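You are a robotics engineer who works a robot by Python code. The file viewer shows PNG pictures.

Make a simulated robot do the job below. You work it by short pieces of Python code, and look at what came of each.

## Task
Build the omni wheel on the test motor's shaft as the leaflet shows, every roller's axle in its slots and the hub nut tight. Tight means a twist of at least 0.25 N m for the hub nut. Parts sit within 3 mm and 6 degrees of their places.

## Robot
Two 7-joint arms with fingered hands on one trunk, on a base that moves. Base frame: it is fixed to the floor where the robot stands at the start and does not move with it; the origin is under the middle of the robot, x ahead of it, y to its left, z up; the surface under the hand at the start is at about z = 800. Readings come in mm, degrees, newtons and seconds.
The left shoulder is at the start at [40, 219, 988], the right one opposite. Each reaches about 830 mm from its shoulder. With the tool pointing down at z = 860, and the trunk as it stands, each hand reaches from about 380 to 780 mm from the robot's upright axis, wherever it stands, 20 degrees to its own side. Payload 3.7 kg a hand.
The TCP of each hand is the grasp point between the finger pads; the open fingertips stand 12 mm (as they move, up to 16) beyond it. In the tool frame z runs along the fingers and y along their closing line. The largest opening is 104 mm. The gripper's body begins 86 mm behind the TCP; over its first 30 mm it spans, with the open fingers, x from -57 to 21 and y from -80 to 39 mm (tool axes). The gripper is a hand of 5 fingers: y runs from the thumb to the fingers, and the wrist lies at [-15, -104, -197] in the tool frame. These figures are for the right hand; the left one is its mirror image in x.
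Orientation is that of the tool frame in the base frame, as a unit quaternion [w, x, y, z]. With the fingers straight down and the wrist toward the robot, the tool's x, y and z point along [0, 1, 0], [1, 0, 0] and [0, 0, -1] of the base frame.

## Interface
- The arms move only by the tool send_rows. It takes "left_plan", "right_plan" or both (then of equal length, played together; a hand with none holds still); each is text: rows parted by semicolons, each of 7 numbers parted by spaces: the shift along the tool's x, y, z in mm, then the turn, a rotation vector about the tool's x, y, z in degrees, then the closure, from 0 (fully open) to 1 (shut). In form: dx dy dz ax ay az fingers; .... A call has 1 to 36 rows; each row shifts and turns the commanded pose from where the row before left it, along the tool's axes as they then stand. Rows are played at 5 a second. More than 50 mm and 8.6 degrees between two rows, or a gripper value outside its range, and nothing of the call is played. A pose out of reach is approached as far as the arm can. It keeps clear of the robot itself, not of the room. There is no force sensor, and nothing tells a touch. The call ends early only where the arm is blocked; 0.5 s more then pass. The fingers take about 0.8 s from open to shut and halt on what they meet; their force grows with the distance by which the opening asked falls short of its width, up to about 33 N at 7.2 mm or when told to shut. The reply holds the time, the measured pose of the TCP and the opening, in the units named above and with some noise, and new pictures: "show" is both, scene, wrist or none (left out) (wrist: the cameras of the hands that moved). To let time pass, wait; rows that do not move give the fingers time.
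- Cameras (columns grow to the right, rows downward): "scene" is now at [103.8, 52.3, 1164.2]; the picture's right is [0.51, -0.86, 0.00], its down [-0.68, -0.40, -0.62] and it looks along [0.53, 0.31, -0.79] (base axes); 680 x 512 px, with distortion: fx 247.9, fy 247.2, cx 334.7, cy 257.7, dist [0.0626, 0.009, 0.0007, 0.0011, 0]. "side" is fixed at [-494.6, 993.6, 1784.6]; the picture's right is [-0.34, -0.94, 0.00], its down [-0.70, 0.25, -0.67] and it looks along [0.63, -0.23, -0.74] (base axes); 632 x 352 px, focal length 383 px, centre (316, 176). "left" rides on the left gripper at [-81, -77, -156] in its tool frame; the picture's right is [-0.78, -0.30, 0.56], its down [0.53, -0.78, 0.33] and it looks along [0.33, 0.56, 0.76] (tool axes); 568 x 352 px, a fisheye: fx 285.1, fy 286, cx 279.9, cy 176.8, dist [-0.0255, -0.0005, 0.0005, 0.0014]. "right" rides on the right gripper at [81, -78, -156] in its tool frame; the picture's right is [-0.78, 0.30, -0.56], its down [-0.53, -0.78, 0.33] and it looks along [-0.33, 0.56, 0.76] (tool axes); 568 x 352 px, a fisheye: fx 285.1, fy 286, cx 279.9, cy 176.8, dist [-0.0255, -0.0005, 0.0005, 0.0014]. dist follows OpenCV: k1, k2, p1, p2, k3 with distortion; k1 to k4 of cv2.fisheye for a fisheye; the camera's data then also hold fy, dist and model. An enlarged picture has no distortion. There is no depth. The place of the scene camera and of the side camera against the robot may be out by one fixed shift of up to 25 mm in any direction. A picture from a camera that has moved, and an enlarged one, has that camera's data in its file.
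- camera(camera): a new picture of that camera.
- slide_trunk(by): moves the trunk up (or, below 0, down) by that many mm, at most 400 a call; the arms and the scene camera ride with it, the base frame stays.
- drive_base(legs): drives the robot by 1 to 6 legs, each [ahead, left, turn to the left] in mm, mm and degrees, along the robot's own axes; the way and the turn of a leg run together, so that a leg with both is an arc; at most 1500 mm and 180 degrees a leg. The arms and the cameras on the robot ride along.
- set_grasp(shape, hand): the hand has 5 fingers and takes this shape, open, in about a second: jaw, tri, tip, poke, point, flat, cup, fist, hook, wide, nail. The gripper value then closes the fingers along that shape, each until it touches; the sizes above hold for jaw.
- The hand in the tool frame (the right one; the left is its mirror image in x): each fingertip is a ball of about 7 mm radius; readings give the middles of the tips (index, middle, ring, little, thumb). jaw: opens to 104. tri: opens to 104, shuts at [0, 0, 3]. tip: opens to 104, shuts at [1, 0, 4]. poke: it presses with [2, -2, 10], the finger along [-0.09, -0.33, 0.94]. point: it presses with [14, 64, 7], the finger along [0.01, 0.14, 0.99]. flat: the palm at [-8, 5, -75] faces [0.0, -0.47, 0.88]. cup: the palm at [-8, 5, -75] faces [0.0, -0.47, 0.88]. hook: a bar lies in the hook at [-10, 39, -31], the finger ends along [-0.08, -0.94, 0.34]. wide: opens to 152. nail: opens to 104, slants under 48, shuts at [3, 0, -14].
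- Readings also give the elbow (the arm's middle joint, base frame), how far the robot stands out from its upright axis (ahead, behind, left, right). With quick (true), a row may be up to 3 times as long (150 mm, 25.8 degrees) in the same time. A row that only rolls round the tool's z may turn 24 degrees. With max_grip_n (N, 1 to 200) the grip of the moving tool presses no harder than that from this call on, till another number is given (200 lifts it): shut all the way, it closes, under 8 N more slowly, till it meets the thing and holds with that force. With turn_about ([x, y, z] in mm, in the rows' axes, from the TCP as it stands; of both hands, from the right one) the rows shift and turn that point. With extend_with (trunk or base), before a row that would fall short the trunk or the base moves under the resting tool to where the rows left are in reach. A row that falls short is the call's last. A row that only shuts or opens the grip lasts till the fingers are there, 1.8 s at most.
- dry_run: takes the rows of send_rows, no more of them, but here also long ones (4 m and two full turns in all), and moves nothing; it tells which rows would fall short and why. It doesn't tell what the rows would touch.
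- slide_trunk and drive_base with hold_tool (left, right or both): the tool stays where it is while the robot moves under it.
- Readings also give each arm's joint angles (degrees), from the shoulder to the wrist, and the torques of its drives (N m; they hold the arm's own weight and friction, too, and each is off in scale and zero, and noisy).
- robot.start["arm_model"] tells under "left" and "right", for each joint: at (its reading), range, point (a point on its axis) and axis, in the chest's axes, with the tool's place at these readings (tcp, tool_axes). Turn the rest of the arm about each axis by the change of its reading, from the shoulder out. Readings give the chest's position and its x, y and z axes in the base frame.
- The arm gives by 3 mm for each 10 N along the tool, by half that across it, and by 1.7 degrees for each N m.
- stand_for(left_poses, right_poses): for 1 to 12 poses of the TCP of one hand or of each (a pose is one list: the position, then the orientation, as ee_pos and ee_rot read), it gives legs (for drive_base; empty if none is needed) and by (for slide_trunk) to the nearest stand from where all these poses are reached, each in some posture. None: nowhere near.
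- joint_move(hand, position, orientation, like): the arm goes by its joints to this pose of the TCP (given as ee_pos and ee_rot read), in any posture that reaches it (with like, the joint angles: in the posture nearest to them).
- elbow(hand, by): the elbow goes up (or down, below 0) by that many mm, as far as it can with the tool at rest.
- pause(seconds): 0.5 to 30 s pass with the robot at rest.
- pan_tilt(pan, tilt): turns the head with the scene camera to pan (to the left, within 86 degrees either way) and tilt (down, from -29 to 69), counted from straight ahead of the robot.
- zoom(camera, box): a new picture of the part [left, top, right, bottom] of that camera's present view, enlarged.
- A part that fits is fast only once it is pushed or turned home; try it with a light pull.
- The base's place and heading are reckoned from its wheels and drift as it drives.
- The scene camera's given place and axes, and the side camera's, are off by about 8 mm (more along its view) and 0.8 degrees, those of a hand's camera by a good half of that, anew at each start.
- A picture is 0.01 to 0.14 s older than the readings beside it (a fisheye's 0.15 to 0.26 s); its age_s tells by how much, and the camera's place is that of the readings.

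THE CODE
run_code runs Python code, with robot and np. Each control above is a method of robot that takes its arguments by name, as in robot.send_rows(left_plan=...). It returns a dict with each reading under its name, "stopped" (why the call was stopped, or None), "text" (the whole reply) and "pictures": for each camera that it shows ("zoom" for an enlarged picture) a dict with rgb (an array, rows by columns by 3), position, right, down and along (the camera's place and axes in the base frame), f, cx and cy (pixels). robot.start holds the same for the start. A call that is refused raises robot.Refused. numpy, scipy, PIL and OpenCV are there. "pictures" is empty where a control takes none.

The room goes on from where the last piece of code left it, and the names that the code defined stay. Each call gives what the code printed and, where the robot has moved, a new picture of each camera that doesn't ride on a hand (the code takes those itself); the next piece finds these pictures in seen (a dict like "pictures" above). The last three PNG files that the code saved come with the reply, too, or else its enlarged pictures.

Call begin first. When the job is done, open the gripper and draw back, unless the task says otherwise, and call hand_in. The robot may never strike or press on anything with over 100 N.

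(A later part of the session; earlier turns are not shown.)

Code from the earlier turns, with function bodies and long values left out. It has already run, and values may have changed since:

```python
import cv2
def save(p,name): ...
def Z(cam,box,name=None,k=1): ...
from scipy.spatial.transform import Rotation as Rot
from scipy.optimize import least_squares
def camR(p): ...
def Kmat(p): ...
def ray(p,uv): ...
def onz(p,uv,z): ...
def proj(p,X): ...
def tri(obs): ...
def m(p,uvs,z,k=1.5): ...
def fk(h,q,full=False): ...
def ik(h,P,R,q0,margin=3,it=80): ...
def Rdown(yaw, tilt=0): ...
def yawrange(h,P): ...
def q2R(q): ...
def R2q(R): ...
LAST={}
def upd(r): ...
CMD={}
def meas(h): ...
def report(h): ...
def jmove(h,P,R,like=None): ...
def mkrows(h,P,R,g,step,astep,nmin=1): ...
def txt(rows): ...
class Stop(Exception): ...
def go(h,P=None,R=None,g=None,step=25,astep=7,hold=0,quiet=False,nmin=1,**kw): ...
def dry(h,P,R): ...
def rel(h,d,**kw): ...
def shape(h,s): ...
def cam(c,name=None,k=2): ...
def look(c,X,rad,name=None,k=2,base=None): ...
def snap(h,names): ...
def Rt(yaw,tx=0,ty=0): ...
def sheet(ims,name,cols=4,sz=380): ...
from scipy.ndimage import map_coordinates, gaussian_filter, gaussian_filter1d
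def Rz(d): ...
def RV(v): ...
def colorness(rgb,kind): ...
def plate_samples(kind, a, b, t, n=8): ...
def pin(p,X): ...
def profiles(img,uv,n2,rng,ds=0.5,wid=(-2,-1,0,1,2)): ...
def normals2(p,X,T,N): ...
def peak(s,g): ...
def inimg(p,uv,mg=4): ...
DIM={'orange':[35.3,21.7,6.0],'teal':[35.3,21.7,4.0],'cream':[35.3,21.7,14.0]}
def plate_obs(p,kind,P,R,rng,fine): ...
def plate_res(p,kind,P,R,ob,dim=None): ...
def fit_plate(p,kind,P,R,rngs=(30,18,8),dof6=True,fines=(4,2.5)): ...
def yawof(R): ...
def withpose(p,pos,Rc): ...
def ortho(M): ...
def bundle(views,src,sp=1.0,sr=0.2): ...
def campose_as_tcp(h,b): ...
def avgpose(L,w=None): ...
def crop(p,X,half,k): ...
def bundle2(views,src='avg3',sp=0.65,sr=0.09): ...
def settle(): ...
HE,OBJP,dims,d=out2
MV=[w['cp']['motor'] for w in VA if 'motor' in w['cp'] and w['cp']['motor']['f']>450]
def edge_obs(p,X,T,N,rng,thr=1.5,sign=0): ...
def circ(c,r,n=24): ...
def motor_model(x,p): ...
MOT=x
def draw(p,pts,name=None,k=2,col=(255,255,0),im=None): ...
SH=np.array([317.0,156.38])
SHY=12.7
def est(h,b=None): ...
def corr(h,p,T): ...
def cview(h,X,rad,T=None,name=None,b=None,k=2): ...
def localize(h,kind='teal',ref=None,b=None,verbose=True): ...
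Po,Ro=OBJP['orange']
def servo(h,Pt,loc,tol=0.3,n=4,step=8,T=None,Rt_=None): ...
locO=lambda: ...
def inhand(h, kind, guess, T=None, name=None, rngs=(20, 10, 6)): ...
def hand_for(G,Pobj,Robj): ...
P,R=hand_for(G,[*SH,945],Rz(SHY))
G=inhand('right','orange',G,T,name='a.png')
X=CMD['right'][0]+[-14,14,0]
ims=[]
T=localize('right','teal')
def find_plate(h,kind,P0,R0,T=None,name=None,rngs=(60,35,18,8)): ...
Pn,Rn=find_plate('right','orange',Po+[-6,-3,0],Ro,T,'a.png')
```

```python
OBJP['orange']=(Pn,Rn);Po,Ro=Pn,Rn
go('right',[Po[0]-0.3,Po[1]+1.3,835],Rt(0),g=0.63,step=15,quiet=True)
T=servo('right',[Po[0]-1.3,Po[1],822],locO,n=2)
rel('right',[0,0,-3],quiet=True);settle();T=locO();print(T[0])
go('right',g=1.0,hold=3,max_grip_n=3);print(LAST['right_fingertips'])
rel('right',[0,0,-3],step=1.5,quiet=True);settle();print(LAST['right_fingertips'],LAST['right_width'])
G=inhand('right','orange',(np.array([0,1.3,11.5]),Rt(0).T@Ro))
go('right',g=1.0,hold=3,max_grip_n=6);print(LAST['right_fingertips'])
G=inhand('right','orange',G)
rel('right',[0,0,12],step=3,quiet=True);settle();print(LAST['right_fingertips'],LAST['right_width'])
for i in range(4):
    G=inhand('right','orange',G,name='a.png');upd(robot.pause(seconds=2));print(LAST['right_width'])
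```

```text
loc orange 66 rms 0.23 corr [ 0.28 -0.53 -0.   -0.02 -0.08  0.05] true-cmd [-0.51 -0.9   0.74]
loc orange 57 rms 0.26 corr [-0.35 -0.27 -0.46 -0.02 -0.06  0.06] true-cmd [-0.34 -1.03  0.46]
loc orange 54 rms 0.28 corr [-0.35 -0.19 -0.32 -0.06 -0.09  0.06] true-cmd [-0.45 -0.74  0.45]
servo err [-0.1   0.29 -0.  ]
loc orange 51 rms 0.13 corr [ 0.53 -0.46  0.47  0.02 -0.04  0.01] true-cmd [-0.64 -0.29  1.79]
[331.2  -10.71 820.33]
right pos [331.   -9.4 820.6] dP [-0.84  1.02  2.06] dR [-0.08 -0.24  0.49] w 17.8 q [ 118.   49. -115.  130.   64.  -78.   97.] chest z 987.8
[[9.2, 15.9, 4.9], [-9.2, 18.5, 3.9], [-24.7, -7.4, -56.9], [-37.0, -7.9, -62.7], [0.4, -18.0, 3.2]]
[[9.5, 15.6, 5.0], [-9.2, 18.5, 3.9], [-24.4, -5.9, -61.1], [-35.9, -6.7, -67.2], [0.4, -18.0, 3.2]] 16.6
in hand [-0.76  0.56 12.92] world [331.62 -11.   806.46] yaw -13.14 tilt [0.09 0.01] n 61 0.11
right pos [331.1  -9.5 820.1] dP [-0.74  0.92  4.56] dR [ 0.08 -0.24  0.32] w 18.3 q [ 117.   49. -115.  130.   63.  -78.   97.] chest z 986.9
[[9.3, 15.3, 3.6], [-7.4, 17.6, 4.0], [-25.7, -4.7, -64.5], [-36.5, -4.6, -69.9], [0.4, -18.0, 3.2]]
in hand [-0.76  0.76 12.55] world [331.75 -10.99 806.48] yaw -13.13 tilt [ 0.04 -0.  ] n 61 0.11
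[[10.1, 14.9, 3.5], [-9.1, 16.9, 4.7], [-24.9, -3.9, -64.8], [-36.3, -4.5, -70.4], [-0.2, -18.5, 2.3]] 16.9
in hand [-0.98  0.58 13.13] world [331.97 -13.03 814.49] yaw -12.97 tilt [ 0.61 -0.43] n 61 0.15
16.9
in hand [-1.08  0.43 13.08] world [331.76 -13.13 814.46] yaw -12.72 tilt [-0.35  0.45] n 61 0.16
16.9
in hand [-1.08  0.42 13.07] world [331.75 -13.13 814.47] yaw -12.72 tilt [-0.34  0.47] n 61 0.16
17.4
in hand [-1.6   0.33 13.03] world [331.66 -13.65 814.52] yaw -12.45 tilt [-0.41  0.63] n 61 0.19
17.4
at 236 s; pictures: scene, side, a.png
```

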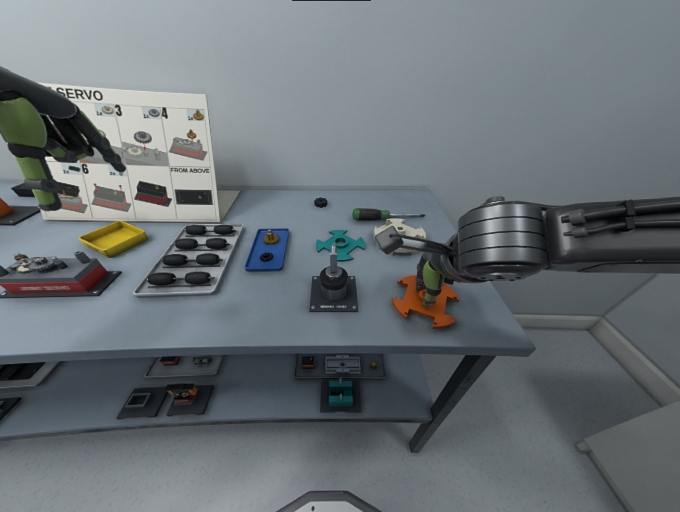

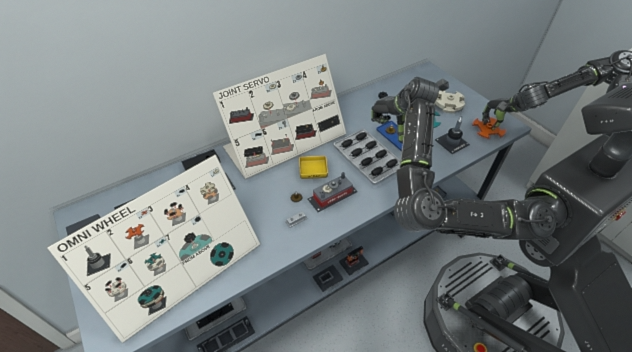

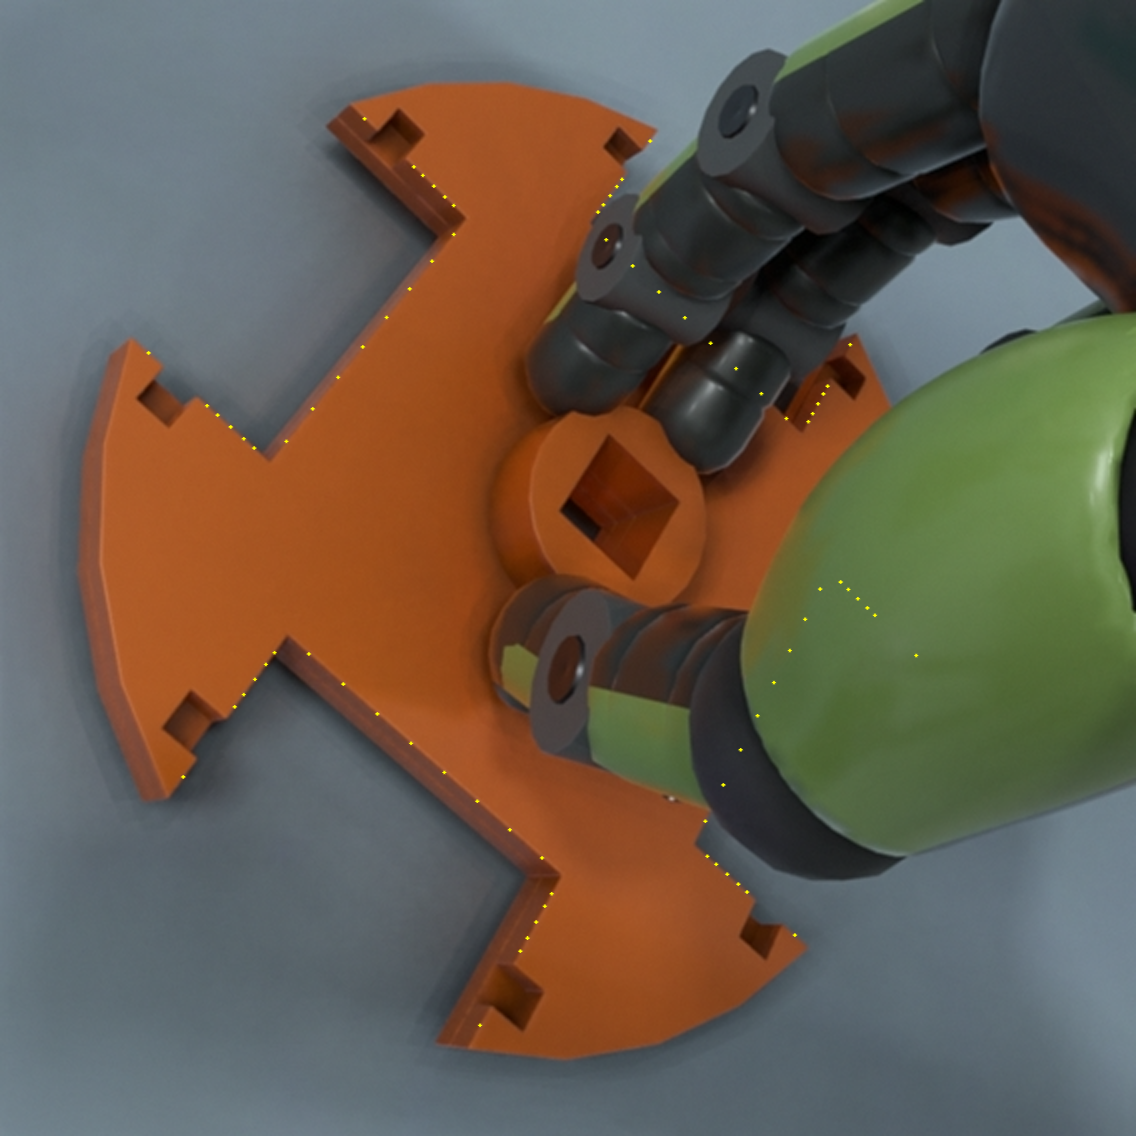

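```python
for k in range(2):
    for dd in ([0,0,12],[0,0,-12],[12,0,0],[-12,0,0],[0,12,0],[0,-12,0]):
        rel('right',dd,step=12,quiet=True)
    settle();G=inhand('right','orange',G,name='a.png');print(LAST['right_fingertips'],LAST['right_width'])
```

```text
in hand [-1.8   0.44 13.  ] world [331.01 -13.16 814.84] yaw -11.83 tilt [0.22 1.06] n 61 0.22
[[8.4, 14.9, 4.7], [-9.1, 16.9, 4.7], [-24.9, -3.9, -64.8], [-36.3, -4.5, -70.4], [-0.7, -17.9, 3.0]] 17.2
in hand [-1.56  0.53 13.23] world [331.23 -12.23 814.59] yaw -12.66 tilt [-0.32  0.94] n 61 0.21
[[8.4, 14.9, 4.7], [-9.1, 16.9, 4.7], [-24.9, -3.9, -64.8], [-36.3, -4.5, -70.4], [-0.5, -18.3, 3.3]] 16.4
at 245 s; pictures: scene, side, a.png
```

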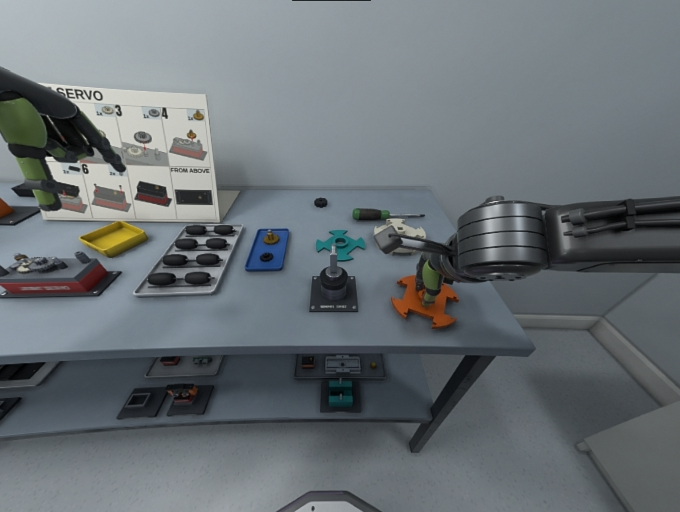

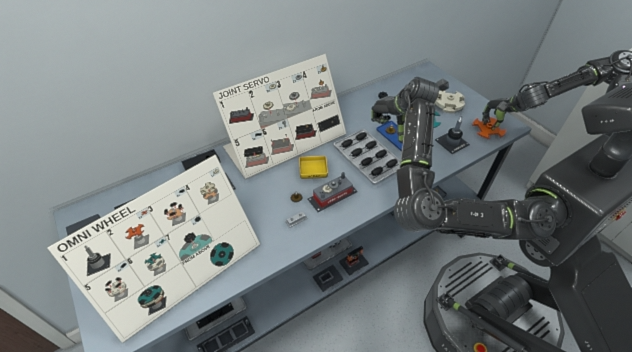

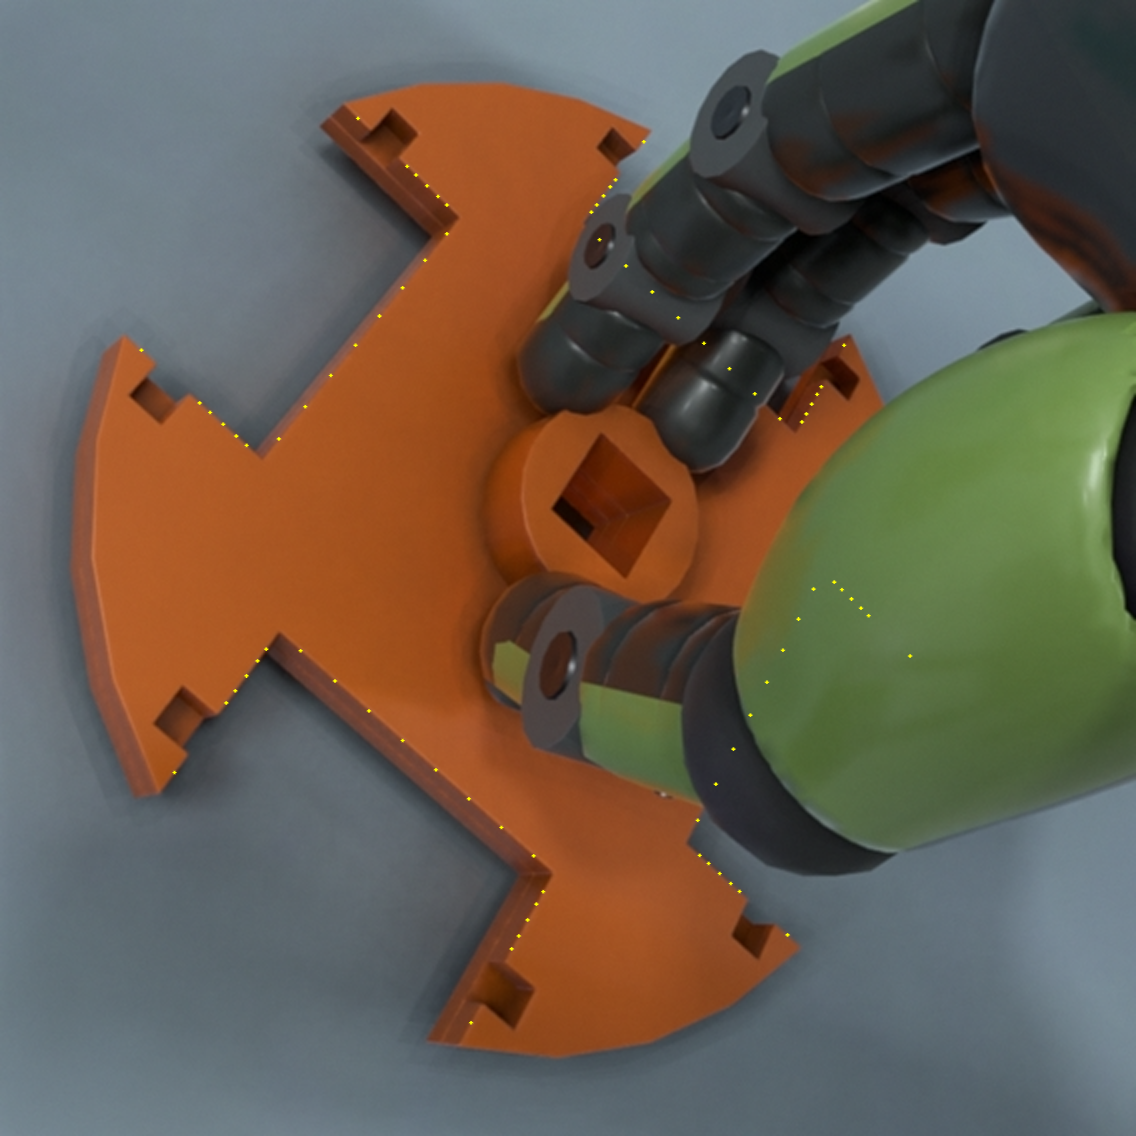

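```python
def inhand(h,kind,guess,T=None,name=None,rngs=(20,10,6),quiet=False):
    b=cam(h);T=est(h,b) if T is None else T
    P=T[0]+T[1]@guess[0];R=T[1]@guess[1]
    p=cview(h,P,66,T,b=b);o=fit_plate(p,kind,P,R,rngs=rngs)
    if o is None: save(p['rgb'],'lost.png');raise Stop('part not seen in hand')
    if name: draw(p,plate_samples(kind,*DIM[kind])[0]@o[1].T+o[0],name)
    if not quiet: print('in hand',T[1].T@(o[0]-T[0]),'world',o[0],'yaw',round(yawof(o[1]),2),'tilt',np.degrees(o[1][:2,2]),'n',len(o[2]),round(o[3],2))
    return T[1].T@(o[0]-T[0]),T[1].T@o[1]
rel('right',[15,0,60],step=6,quiet=True);G=inhand('right','orange',G)
P,R=hand_for(G,[*SH,942],Rz(SHY))
go('right',[CMD['right'][0][0],10,P[2]+3],R,step=7,astep=2.5,quiet=True);G=inhand('right','orange',G)
go('right',P+[0.5,1.5,1],R,step=9);settle()
T=localize('right','teal');G=inhand('right','orange',G,T,name='a.png')
cam('right','b.png')
s=look('scene',np.array([*SH,925])+[-14,14,0],70,'c.png',1.5)
```

```text
in hand [-1.57  0.52 13.23] world [347.25 -12.45 875.43] yaw -12.65 tilt [-0.25  1.07] n 59 0.16
in hand [-1.64  0.6  13.51] world [347.67   8.71 944.5 ] yaw 12.87 tilt [ 0.3  -0.28] n 60 0.2
right pos [315.1 159.3 958.4] dP [-1.41  0.37  2.15] dR [-0.03  0.27 -0.11] w 16.4 q [ 126.   25. -100.  106.   89.  -72.   71.] chest z 988.2
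loc teal 20 rms 0.1 corr [-0.93 -0.05  0.23 -0.02 -0.02 -0.03] true-cmd [-1.92  0.11  1.62]
in hand [-1.73  0.51 13.38] world [315.59 157.83 944.46] yaw 12.96 tilt [ 0.29 -0.11] n 60 0.25
at 255 s; pictures: scene, side, a.png, b.png, c.png
```

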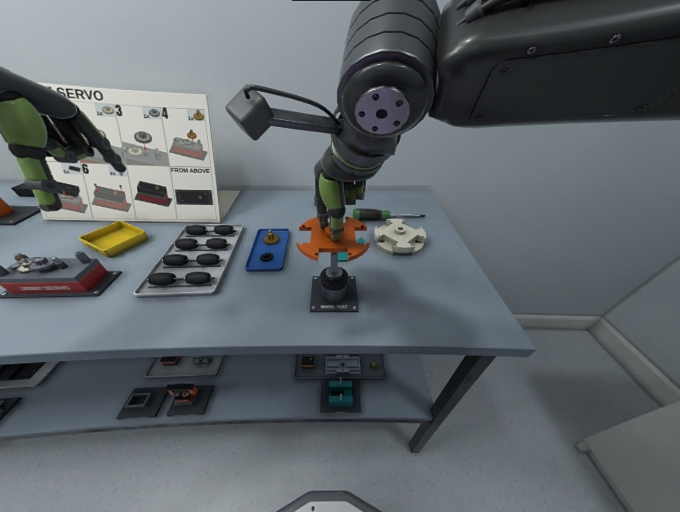

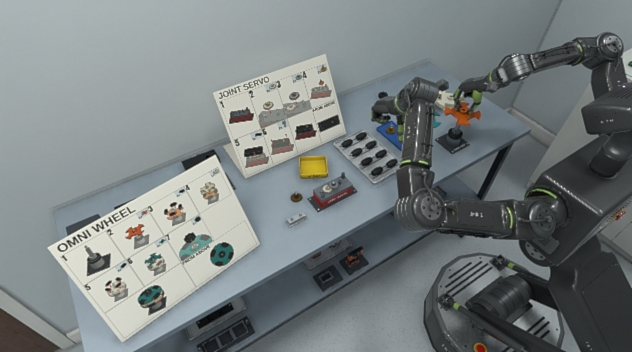

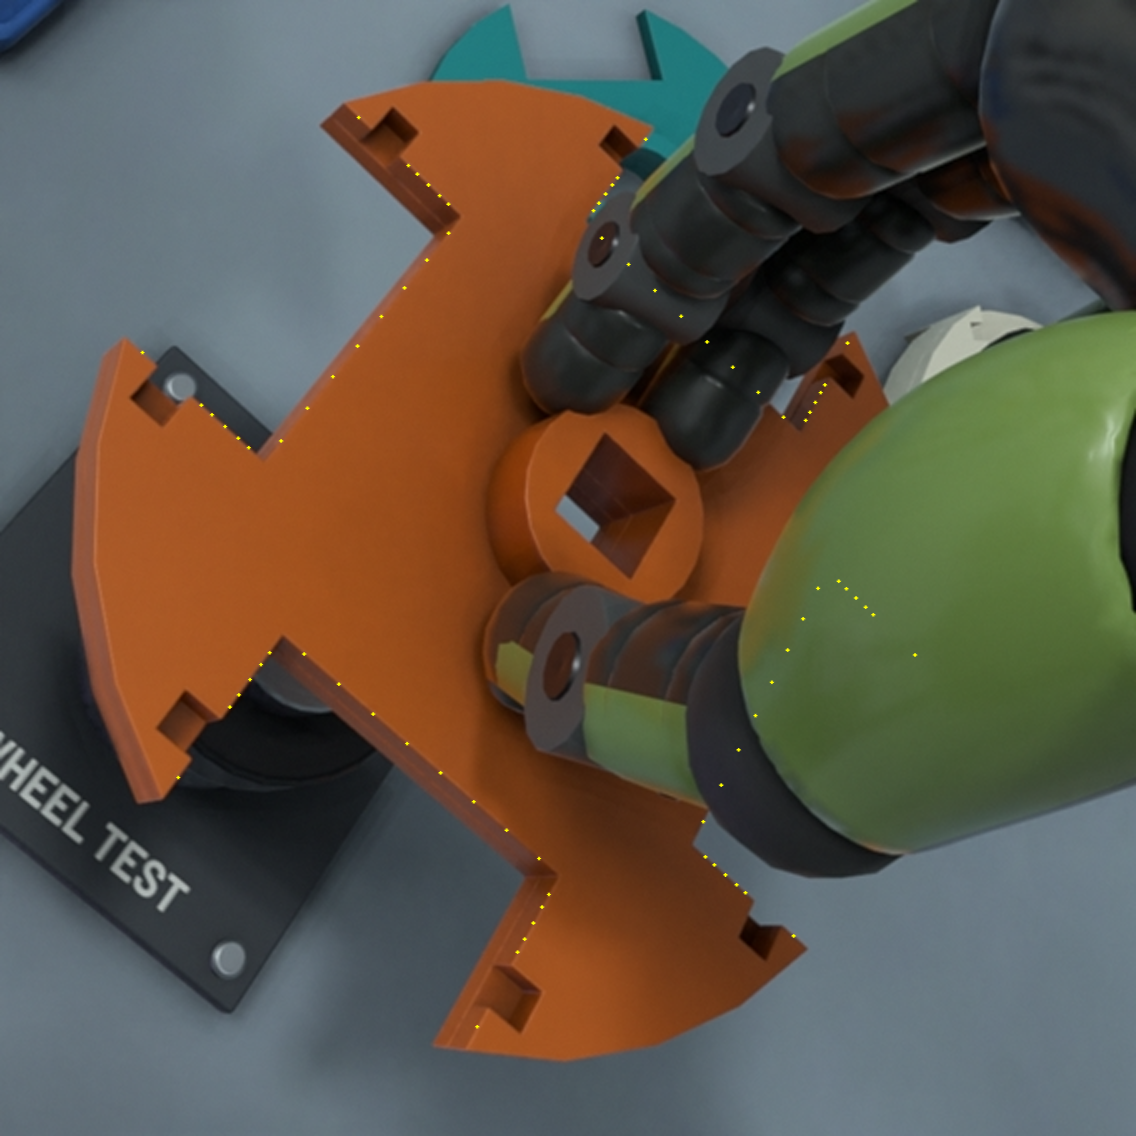

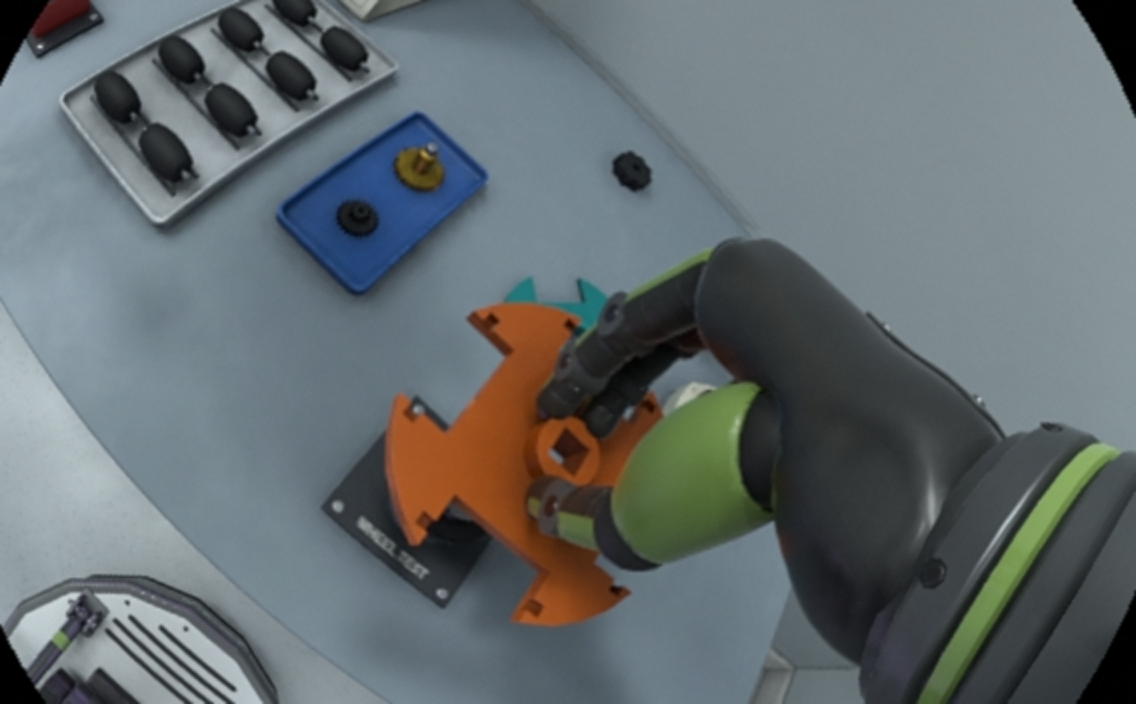

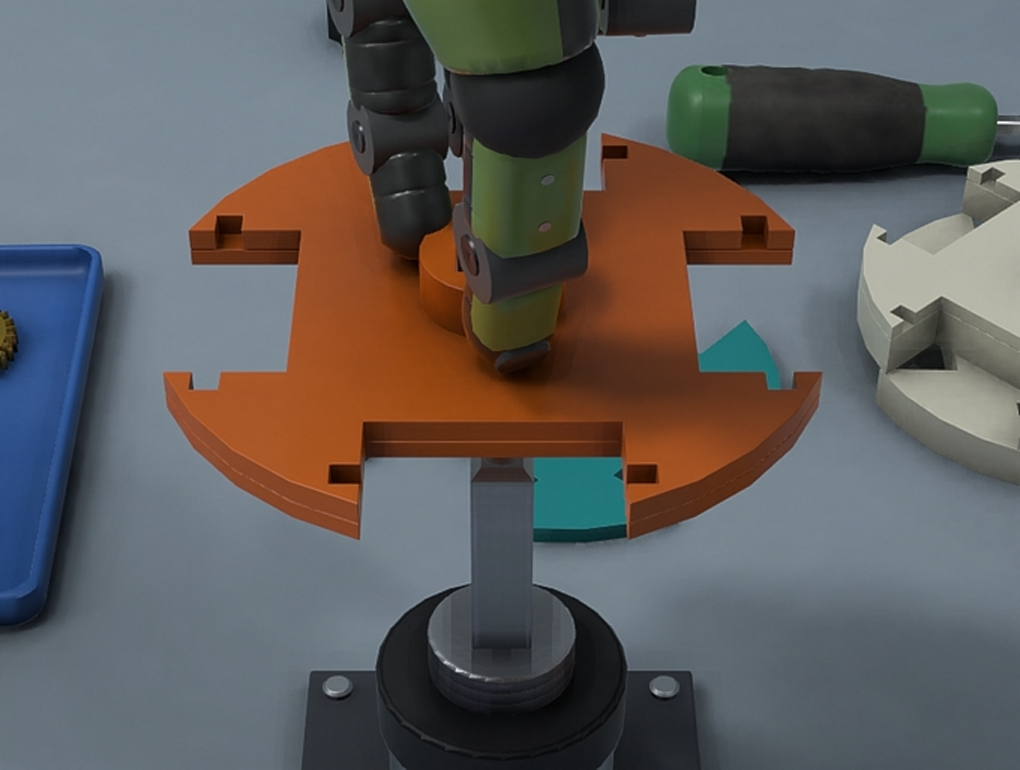

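```python
def base_pts(p,zb=801.3):
    XX=[];TT=[];NN=[];VV=[]
    for k in range(4):
        Rk=Rz(MOT[10]+90*k);t=np.linspace(-42,42,22);X=np.array([MOT[8],MOT[9],MOT[7]])+np.c_[np.full(22,MOT[6]),t,0*t]@Rk.T
        vis=(p['position']-X[0])@Rk[:,0]>0
        if vis: X[:,2]=zb
        XX.append(X);TT.append(np.tile(Rk[:,1],(22,1)));NN.append(np.tile(Rk[:,0],(22,1)));VV.append(np.full(22,vis))
    return map(np.concatenate,(XX,TT,NN,VV))
def base_obs(p,rng,zb=801.3):
    X,T,N,V=base_pts(p,zb);e,n2,ok=edge_obs(p,X,T,N,rng,3.0,1)
    f=gaussian_filter(p['rgb'].astype(float),(1,1,0))
    def at(uv): return np.stack([map_coordinates(f[...,c],[uv[:,1],uv[:,0]],order=1,mode='nearest') for c in range(3)],1)
    i,o=at(e-4*n2),at(e+5*n2)
    ok&=(i.mean(1)<0.8*o.mean(1))&(np.ptp(i,axis=1)<22)&(o[:,2]>o[:,0]+4)&(o[:,2]>o[:,1]-3)
    return X[ok],e[ok],n2[ok],V[ok]
for zb in (800.5,801.3,802):
    rr=[]
    for p in MV:
        X,e,n2,V=base_obs(p,4,zb);rr+=list((((pin(p,X)-e)*n2).sum(1))[V])
    print(zb,np.median(rr),len(rr))
def localize2(h,refs=('base','teal'),b=None,verbose=True,name=None):
    b=cam(h) if b is None else b;T0=est(h,b);pics={}
    for k in refs:
        X=np.array([*SH,803]) if k=='base' else OBJP[k][0]
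        uv=proj(corr(h,b,T0),X)
        if 5<uv[0]<563 and 5<uv[1]<347: pics[k]=cview(h,X,66,T0,b=b)
    x=np.zeros(6);mk=lambda x:(T0[0]+x[:3],RV(x[3:])@T0[1])
    for rng,fine in((10,0),(5,0),(3,1),(2.5,1)):
        O={}
        for k,p in pics.items():
            if k!='base' and 'col_'+k not in p: p['col_'+k]=colorness(p['rgb'],k)
            q=corr(h,p,mk(x));O[k]=base_obs(q,rng,ZB) if k=='base' else plate_obs(q,k,*OBJP[k],rng,fine)
        def f(x):
            res=[]
            for k,p in pics.items():
                q=corr(h,p,mk(x));o=O[k]
                res.append((((pin(q,o[0])-o[1])*o[2]).sum(1))/0.5 if k=='base' else plate_res(q,k,*OBJP[k],o)/0.3)
            r=np.concatenate(res);c=max(1.5,rng*0.6)
            return np.r_[np.sign(r)*c*np.sqrt(np.log1p((r/c)**2)),x[:3]/0.6,x[3:]/0.07]
        s=least_squares(f,x);x=s.x
    if verbose: print('loc',{k:(len(o[0]) if k=='base' else len(o)) for k,o in O.items()},'med',round(np.median(np.abs(s.fun[:-6])),2),'corr',x,'true-cmd',mk(x)[0]-CMD[h][0])
    return mk(x)
ZB=801.3
T=localize2('right');G=inhand('right','orange',G,T)
T=localize2('right',('base',));G=inhand('right','orange',G,T)
```

```text
800.5 0.2619457611774233 258
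801.3 -0.09231208103670649 258
802 -0.22180367674808218 258
loc {'base': 55, 'teal': 20} med 0.24 corr [-0.64  0.35  0.33 -0.08  0.05 -0.07] true-cmd [-1.63  0.51  1.72]
in hand [-1.7   0.58 13.48] world [315.92 158.27 944.46] yaw 12.94 tilt [ 0.38 -0.06] n 60 0.23
loc {'base': 55} med 0.16 corr [-0.66  0.27  0.4  -0.05  0.05 -0.03] true-cmd [-1.65  0.43  1.79]
in hand [-1.7   0.58 13.48] world [315.9  158.2  944.53] yaw 12.98 tilt [ 0.38 -0.11] n 60 0.23
at 255 s; pictures: 553_zoom.png, 555_zoom.png, 557_zoom.png
```

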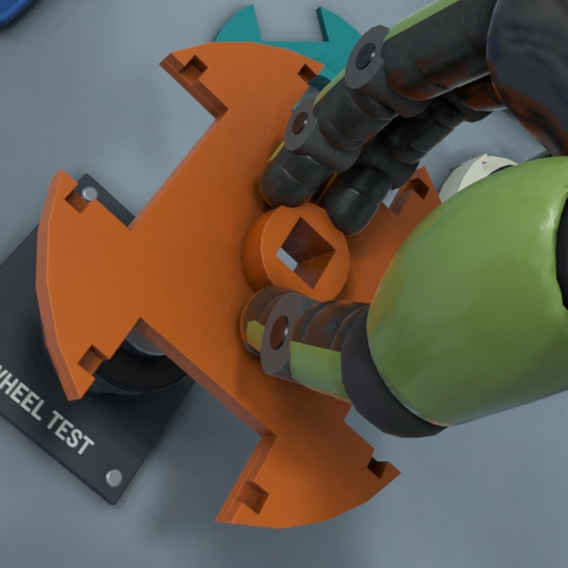

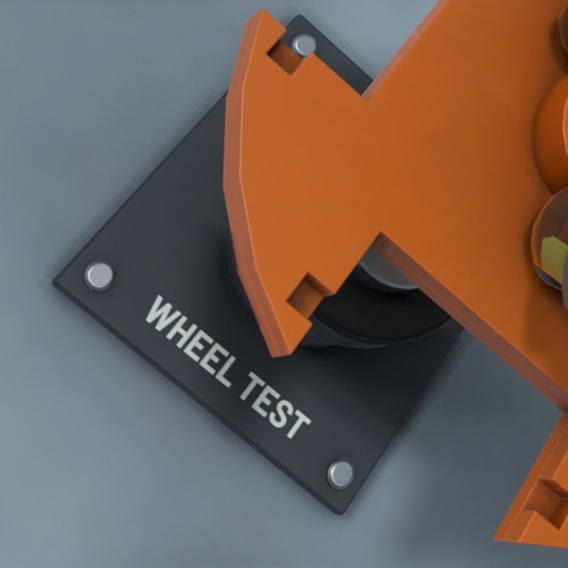

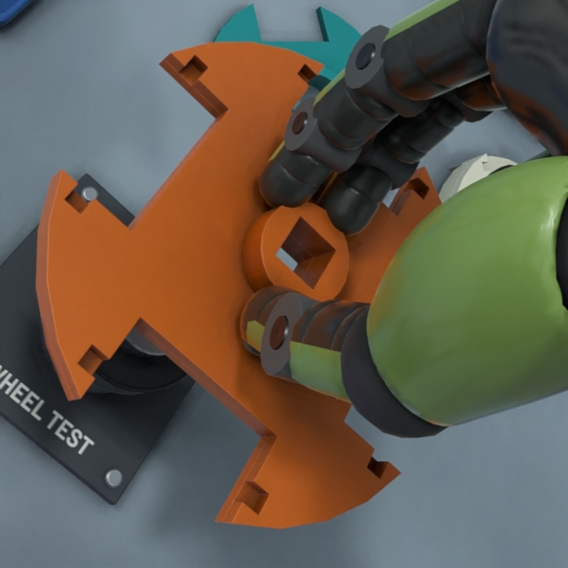

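```python
ZB=801.1
def part_step(h,kind,G,T,target,Rtgt,refs=('base','teal'),step=4,name=None,gain=1.0):
    Pp=T[0]+T[1]@G[0];Rp=T[1]@G[1]
    dR=Rot.from_rotvec(Rot.from_matrix(Rtgt@Rp.T).as_rotvec()*gain).as_matrix()
    Ph=np.array(target)+dR@(T[0]-Pp)
    go(h,CMD[h][0]+(Ph-T[0]),dR@CMD[h][1],step=step,astep=2,quiet=True);settle()
    T=localize2(h,refs);G=inhand(h,kind,G,T,name=name);return G,T
for z in (934,933,924,918):
    G,T=part_step('right','orange',G,T,[*SH,z],Rz(SHY),name='a.png',gain=0.6)
    e=(T[0]+T[1]@G[0])[:2]-SH
    if np.abs(e).max()>1.5: break
s=look('scene',np.array([*SH,910])+[-14,14,0],70,'c.png',1.5)
```

```text
loc {'base': 57, 'teal': 20} med 0.21 corr [-0.19  0.75 -0.02 -0.06  0.04 -0.05] true-cmd [-0.77 -0.63  1.59]
in hand [-1.71  0.58 13.5 ] world [317.94 155.34 933.79] yaw 12.99 tilt [-0.02 -0.14] n 60 0.23
loc {'base': 57, 'teal': 20} med 0.17 corr [-0.34  0.64  0.11 -0.04  0.02 -0.03] true-cmd [-0.09 -0.74  0.56]
in hand [-1.85  1.1  13.59] world [318.22 156.39 931.87] yaw 13.31 tilt [1.1  1.37] n 60 0.21
loc {'base': 53, 'teal': 21} med 0.25 corr [ 0.55  0.66  0.25 -0.08  0.06  0.04] true-cmd [-1.55 -0.51  0.76]
in hand [-1.88  1.11 13.61] world [315.49 156.52 924.17] yaw 12.91 tilt [0.78 0.84] n 60 0.25
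at 259 s; pictures: scene, side, a.png, c.png
```

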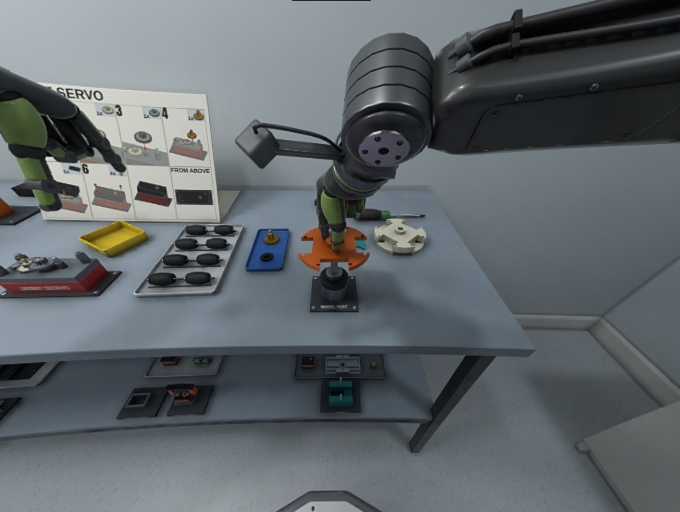

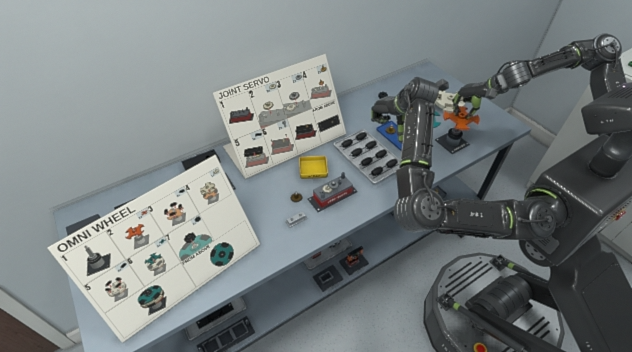

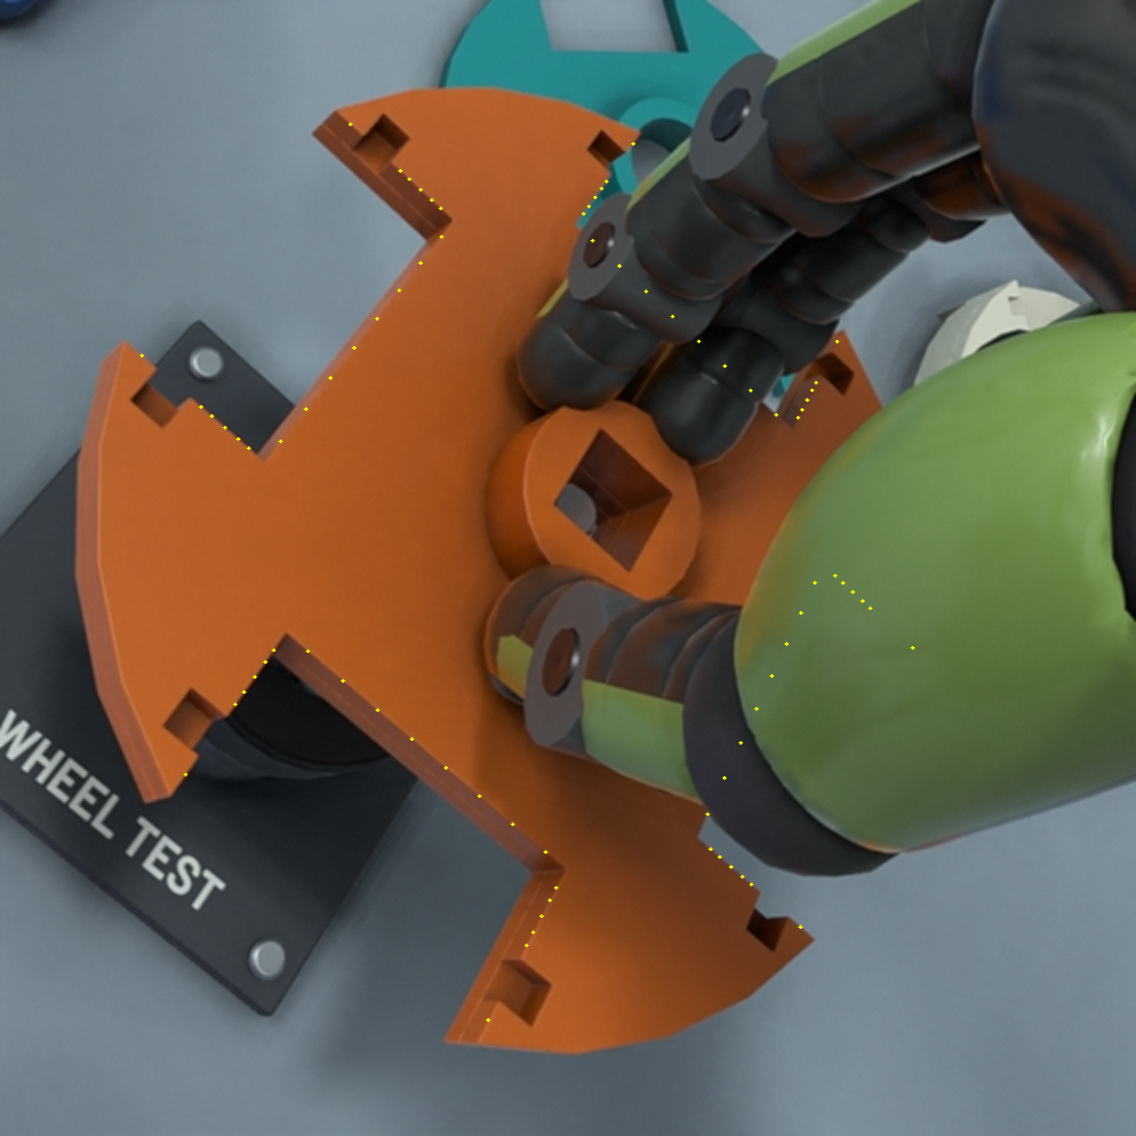

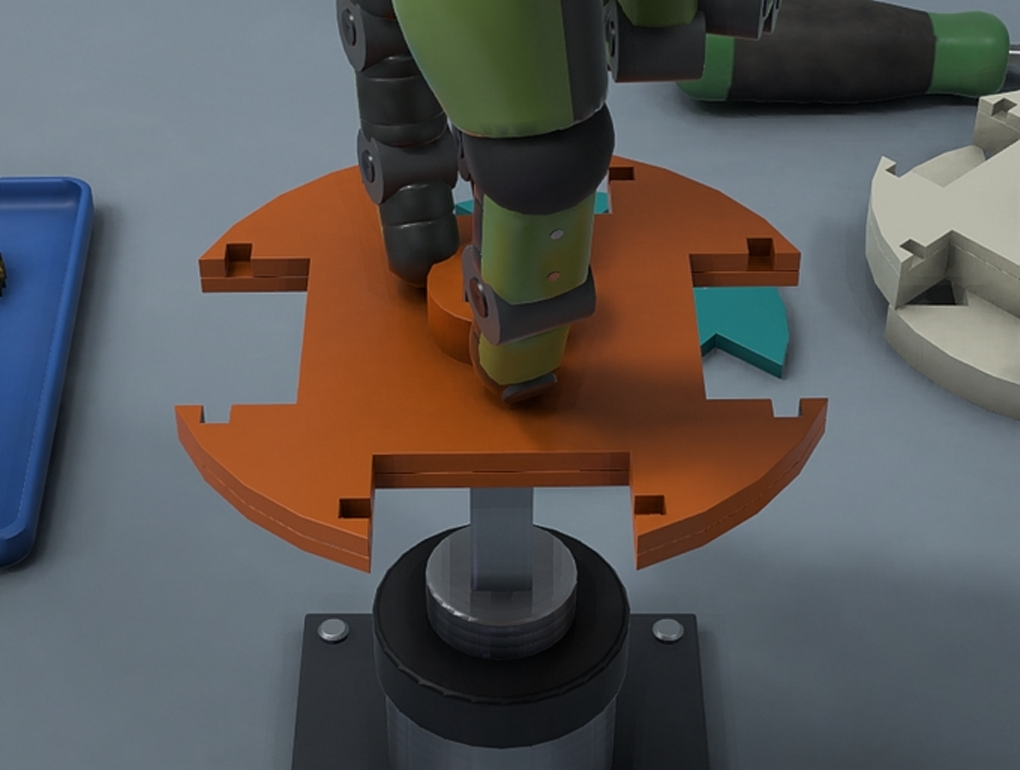

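```python
def part_step(h,kind,G,T,target,Rtgt,refs=('base','teal'),step=4,name=None,gain=0.6,lat=0.6):
    Pp=T[0]+T[1]@G[0];Rp=T[1]@G[1]
    dR=Rot.from_rotvec(Rot.from_matrix(Rtgt@Rp.T).as_rotvec()*gain).as_matrix()
    tg=Pp+(np.array(target)-Pp)*[lat,lat,1]
    Ph=tg+dR@(T[0]-Pp)
    go(h,CMD[h][0]+(Ph-T[0]),dR@CMD[h][1],step=step,astep=2,quiet=True);settle()
    T=localize2(h,refs);G=inhand(h,kind,G,T,name=name);return G,T
for z in (917,910,902):
    G,T=part_step('right','orange',G,T,[*SH,z],Rz(SHY),name='a.png',step=2.5)
    if abs((T[0]+T[1]@G[0])[2]-z)>2: break
s=look('scene',np.array([*SH,900])+[-14,14,0],70,'c.png',1.5)
```

```text
loc {'base': 53, 'teal': 20} med 0.22 corr [-0.6   0.52  0.71 -0.07 -0.03 -0.03] true-cmd [-1.9  -0.08  0.14]
in hand [-1.88  1.11 13.63] world [316.12 156.88 916.38] yaw 12.92 tilt [0.03 0.25] n 60 0.25
loc {'base': 52, 'teal': 23} med 0.2 corr [-0.56  0.85 -0.15 -0.08  0.07  0.03] true-cmd [-1.26  0.3   1.31]
in hand [-1.89  1.11 13.64] world [317.28 156.93 911.16] yaw 12.98 tilt [0.11 0.23] n 60 0.24
loc {'base': 52, 'teal': 28} med 0.29 corr [-1.    0.21  0.12 -0.11  0.08 -0.04] true-cmd [-0.73  0.81  0.36]
in hand [-1.82  0.43 13.83] world [316.95 156.93 900.84] yaw 12.1 tilt [-0.03 -0.05] n 60 0.25
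at 264 s; pictures: scene, side, a.png, c.png
```

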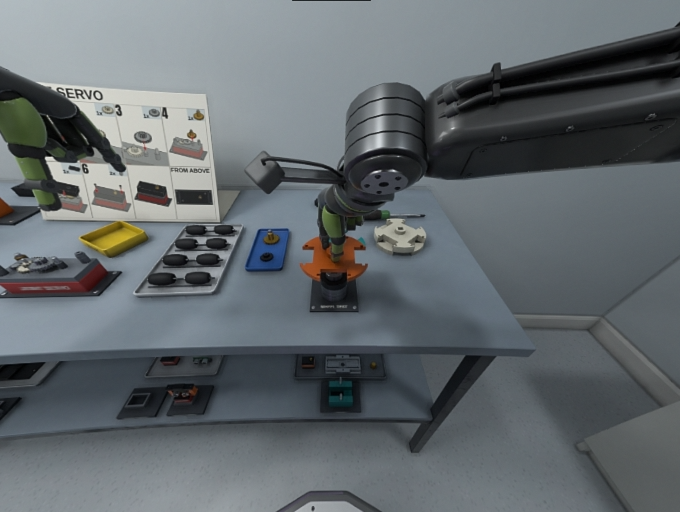

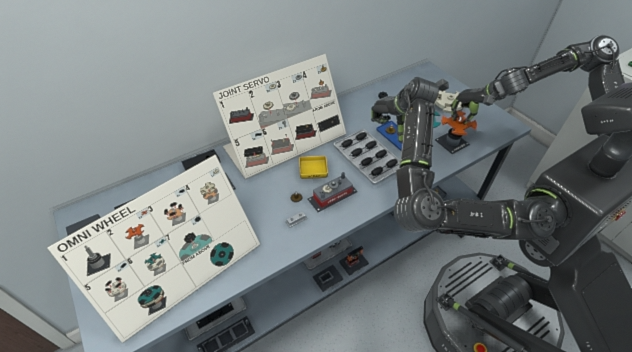

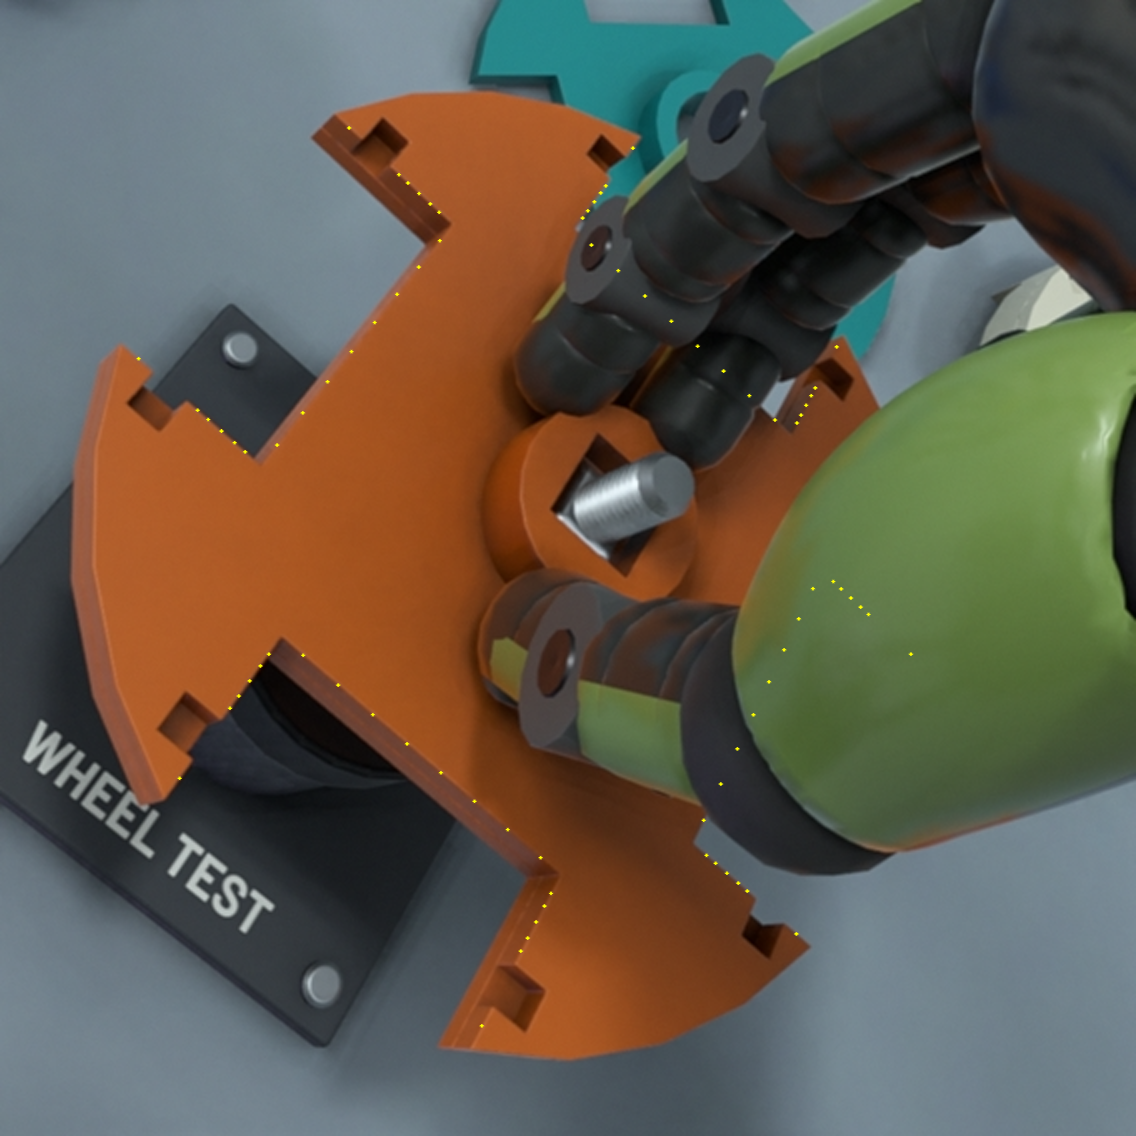

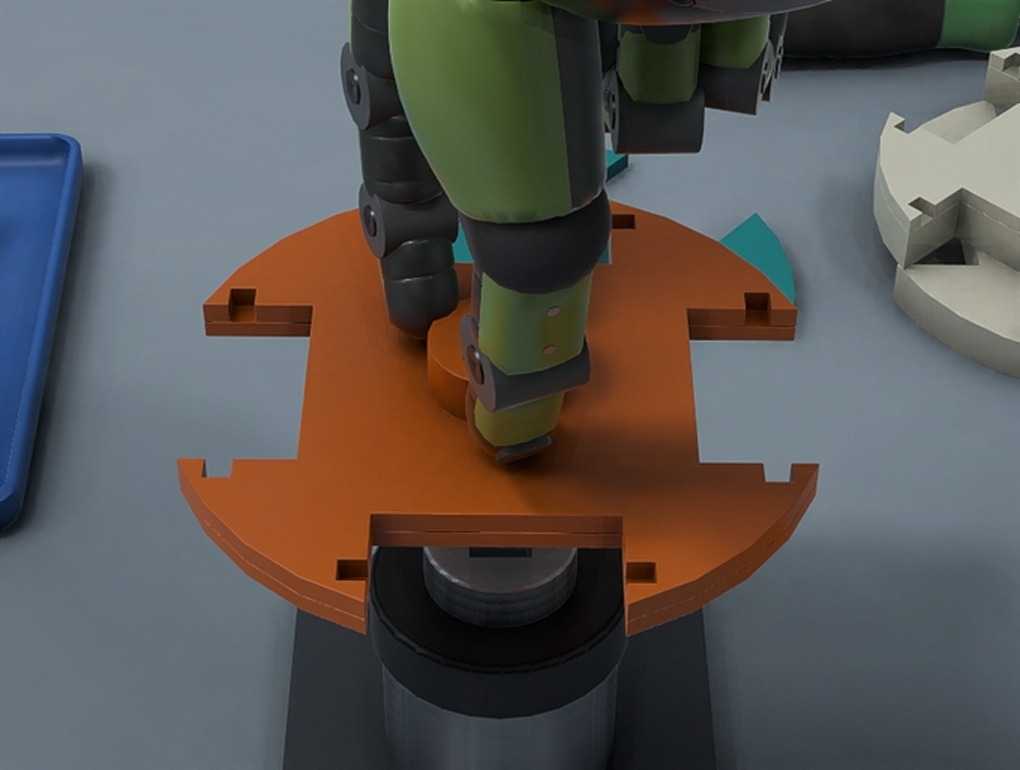

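```python
for z in (886,873,869):
    G,T=part_step('right','orange',G,T,[*SH,z],Rz(SHY),name='a.png',step=3,lat=0.3,gain=0.3)
    if abs((T[0]+T[1]@G[0])[2]-z)>2.5: break
go('right',g=0.6,hold=2)
rel('right',[0,0,80],step=10);settle()
T=localize2('right')
Pw,Rw=find_plate('right','orange',[*SH,869.6],Rz(SHY),T,'a.png',rngs=(12,6))
p=cview('right',[*SH,869],70,T);o=fit_plate(p,'orange',Pw,Rw,rngs=(6,));print(o[0],yawof(o[1]),np.degrees(o[1][:2,2]))
s=look('scene',np.array([*SH,880])+[-14,14,0],70,'c.png',1.5)
```

```text
loc {'base': 47, 'teal': 36} med 0.31 corr [-0.4   0.32 -0.77 -0.04 -0.02 -0.06] true-cmd [-1.2   0.67 -0.47]
in hand [-2.29  0.64 13.37] world [316.87 156.28 885.62] yaw 14.06 tilt [-0.59 -0.19] n 59 0.28
loc {'base': 44, 'teal': 37} med 0.3 corr [-0.2   0.09 -0.11 -0.03 -0.06  0.05] true-cmd [-0.57  0.52  0.83]
in hand [-1.74  0.16 13.83] world [316.94 156.5  873.85] yaw 12.95 tilt [ 0.3 -1.8] n 55 0.15
loc {'base': 45, 'teal': 37} med 0.23 corr [-0.84 -0.33 -0.38  0.01 -0.03  0.01] true-cmd [-0.49  0.32  1.27]
in hand [-1.7   0.1  13.72] world [316.96 156.28 869.54] yaw 12.62 tilt [ 0.2  -1.09] n 55 0.21
right pos [316.8 158.  884.5] dP [0.3  0.9  2.48] dR [0.04 0.08 0.5 ] w 41.4 q [ 120.   26. -106.  114.   76.  -67.   82.] chest z 987.9
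right pos [316.  158.3 961.8] dP [-0.5   1.2  -0.22] dR [0.04 0.08 0.5 ] w 41.4 q [ 127.   26. -100.  107.   88.  -72.   73.] chest z 988.2
loc {'base': 40, 'teal': 54} med 0.25 corr [ 0.11 -0.01 -0.13 -0.02 -0.03  0.01] true-cmd [-0.7   1.05  0.14]
orange [316.86 156.22 869.6 ] 12.59 65 0.34
[317.02 156.14 869.21] 12.595525783699252 [-0.04 -0.03]
at 274 s; pictures: scene, side, a.png, c.png
```

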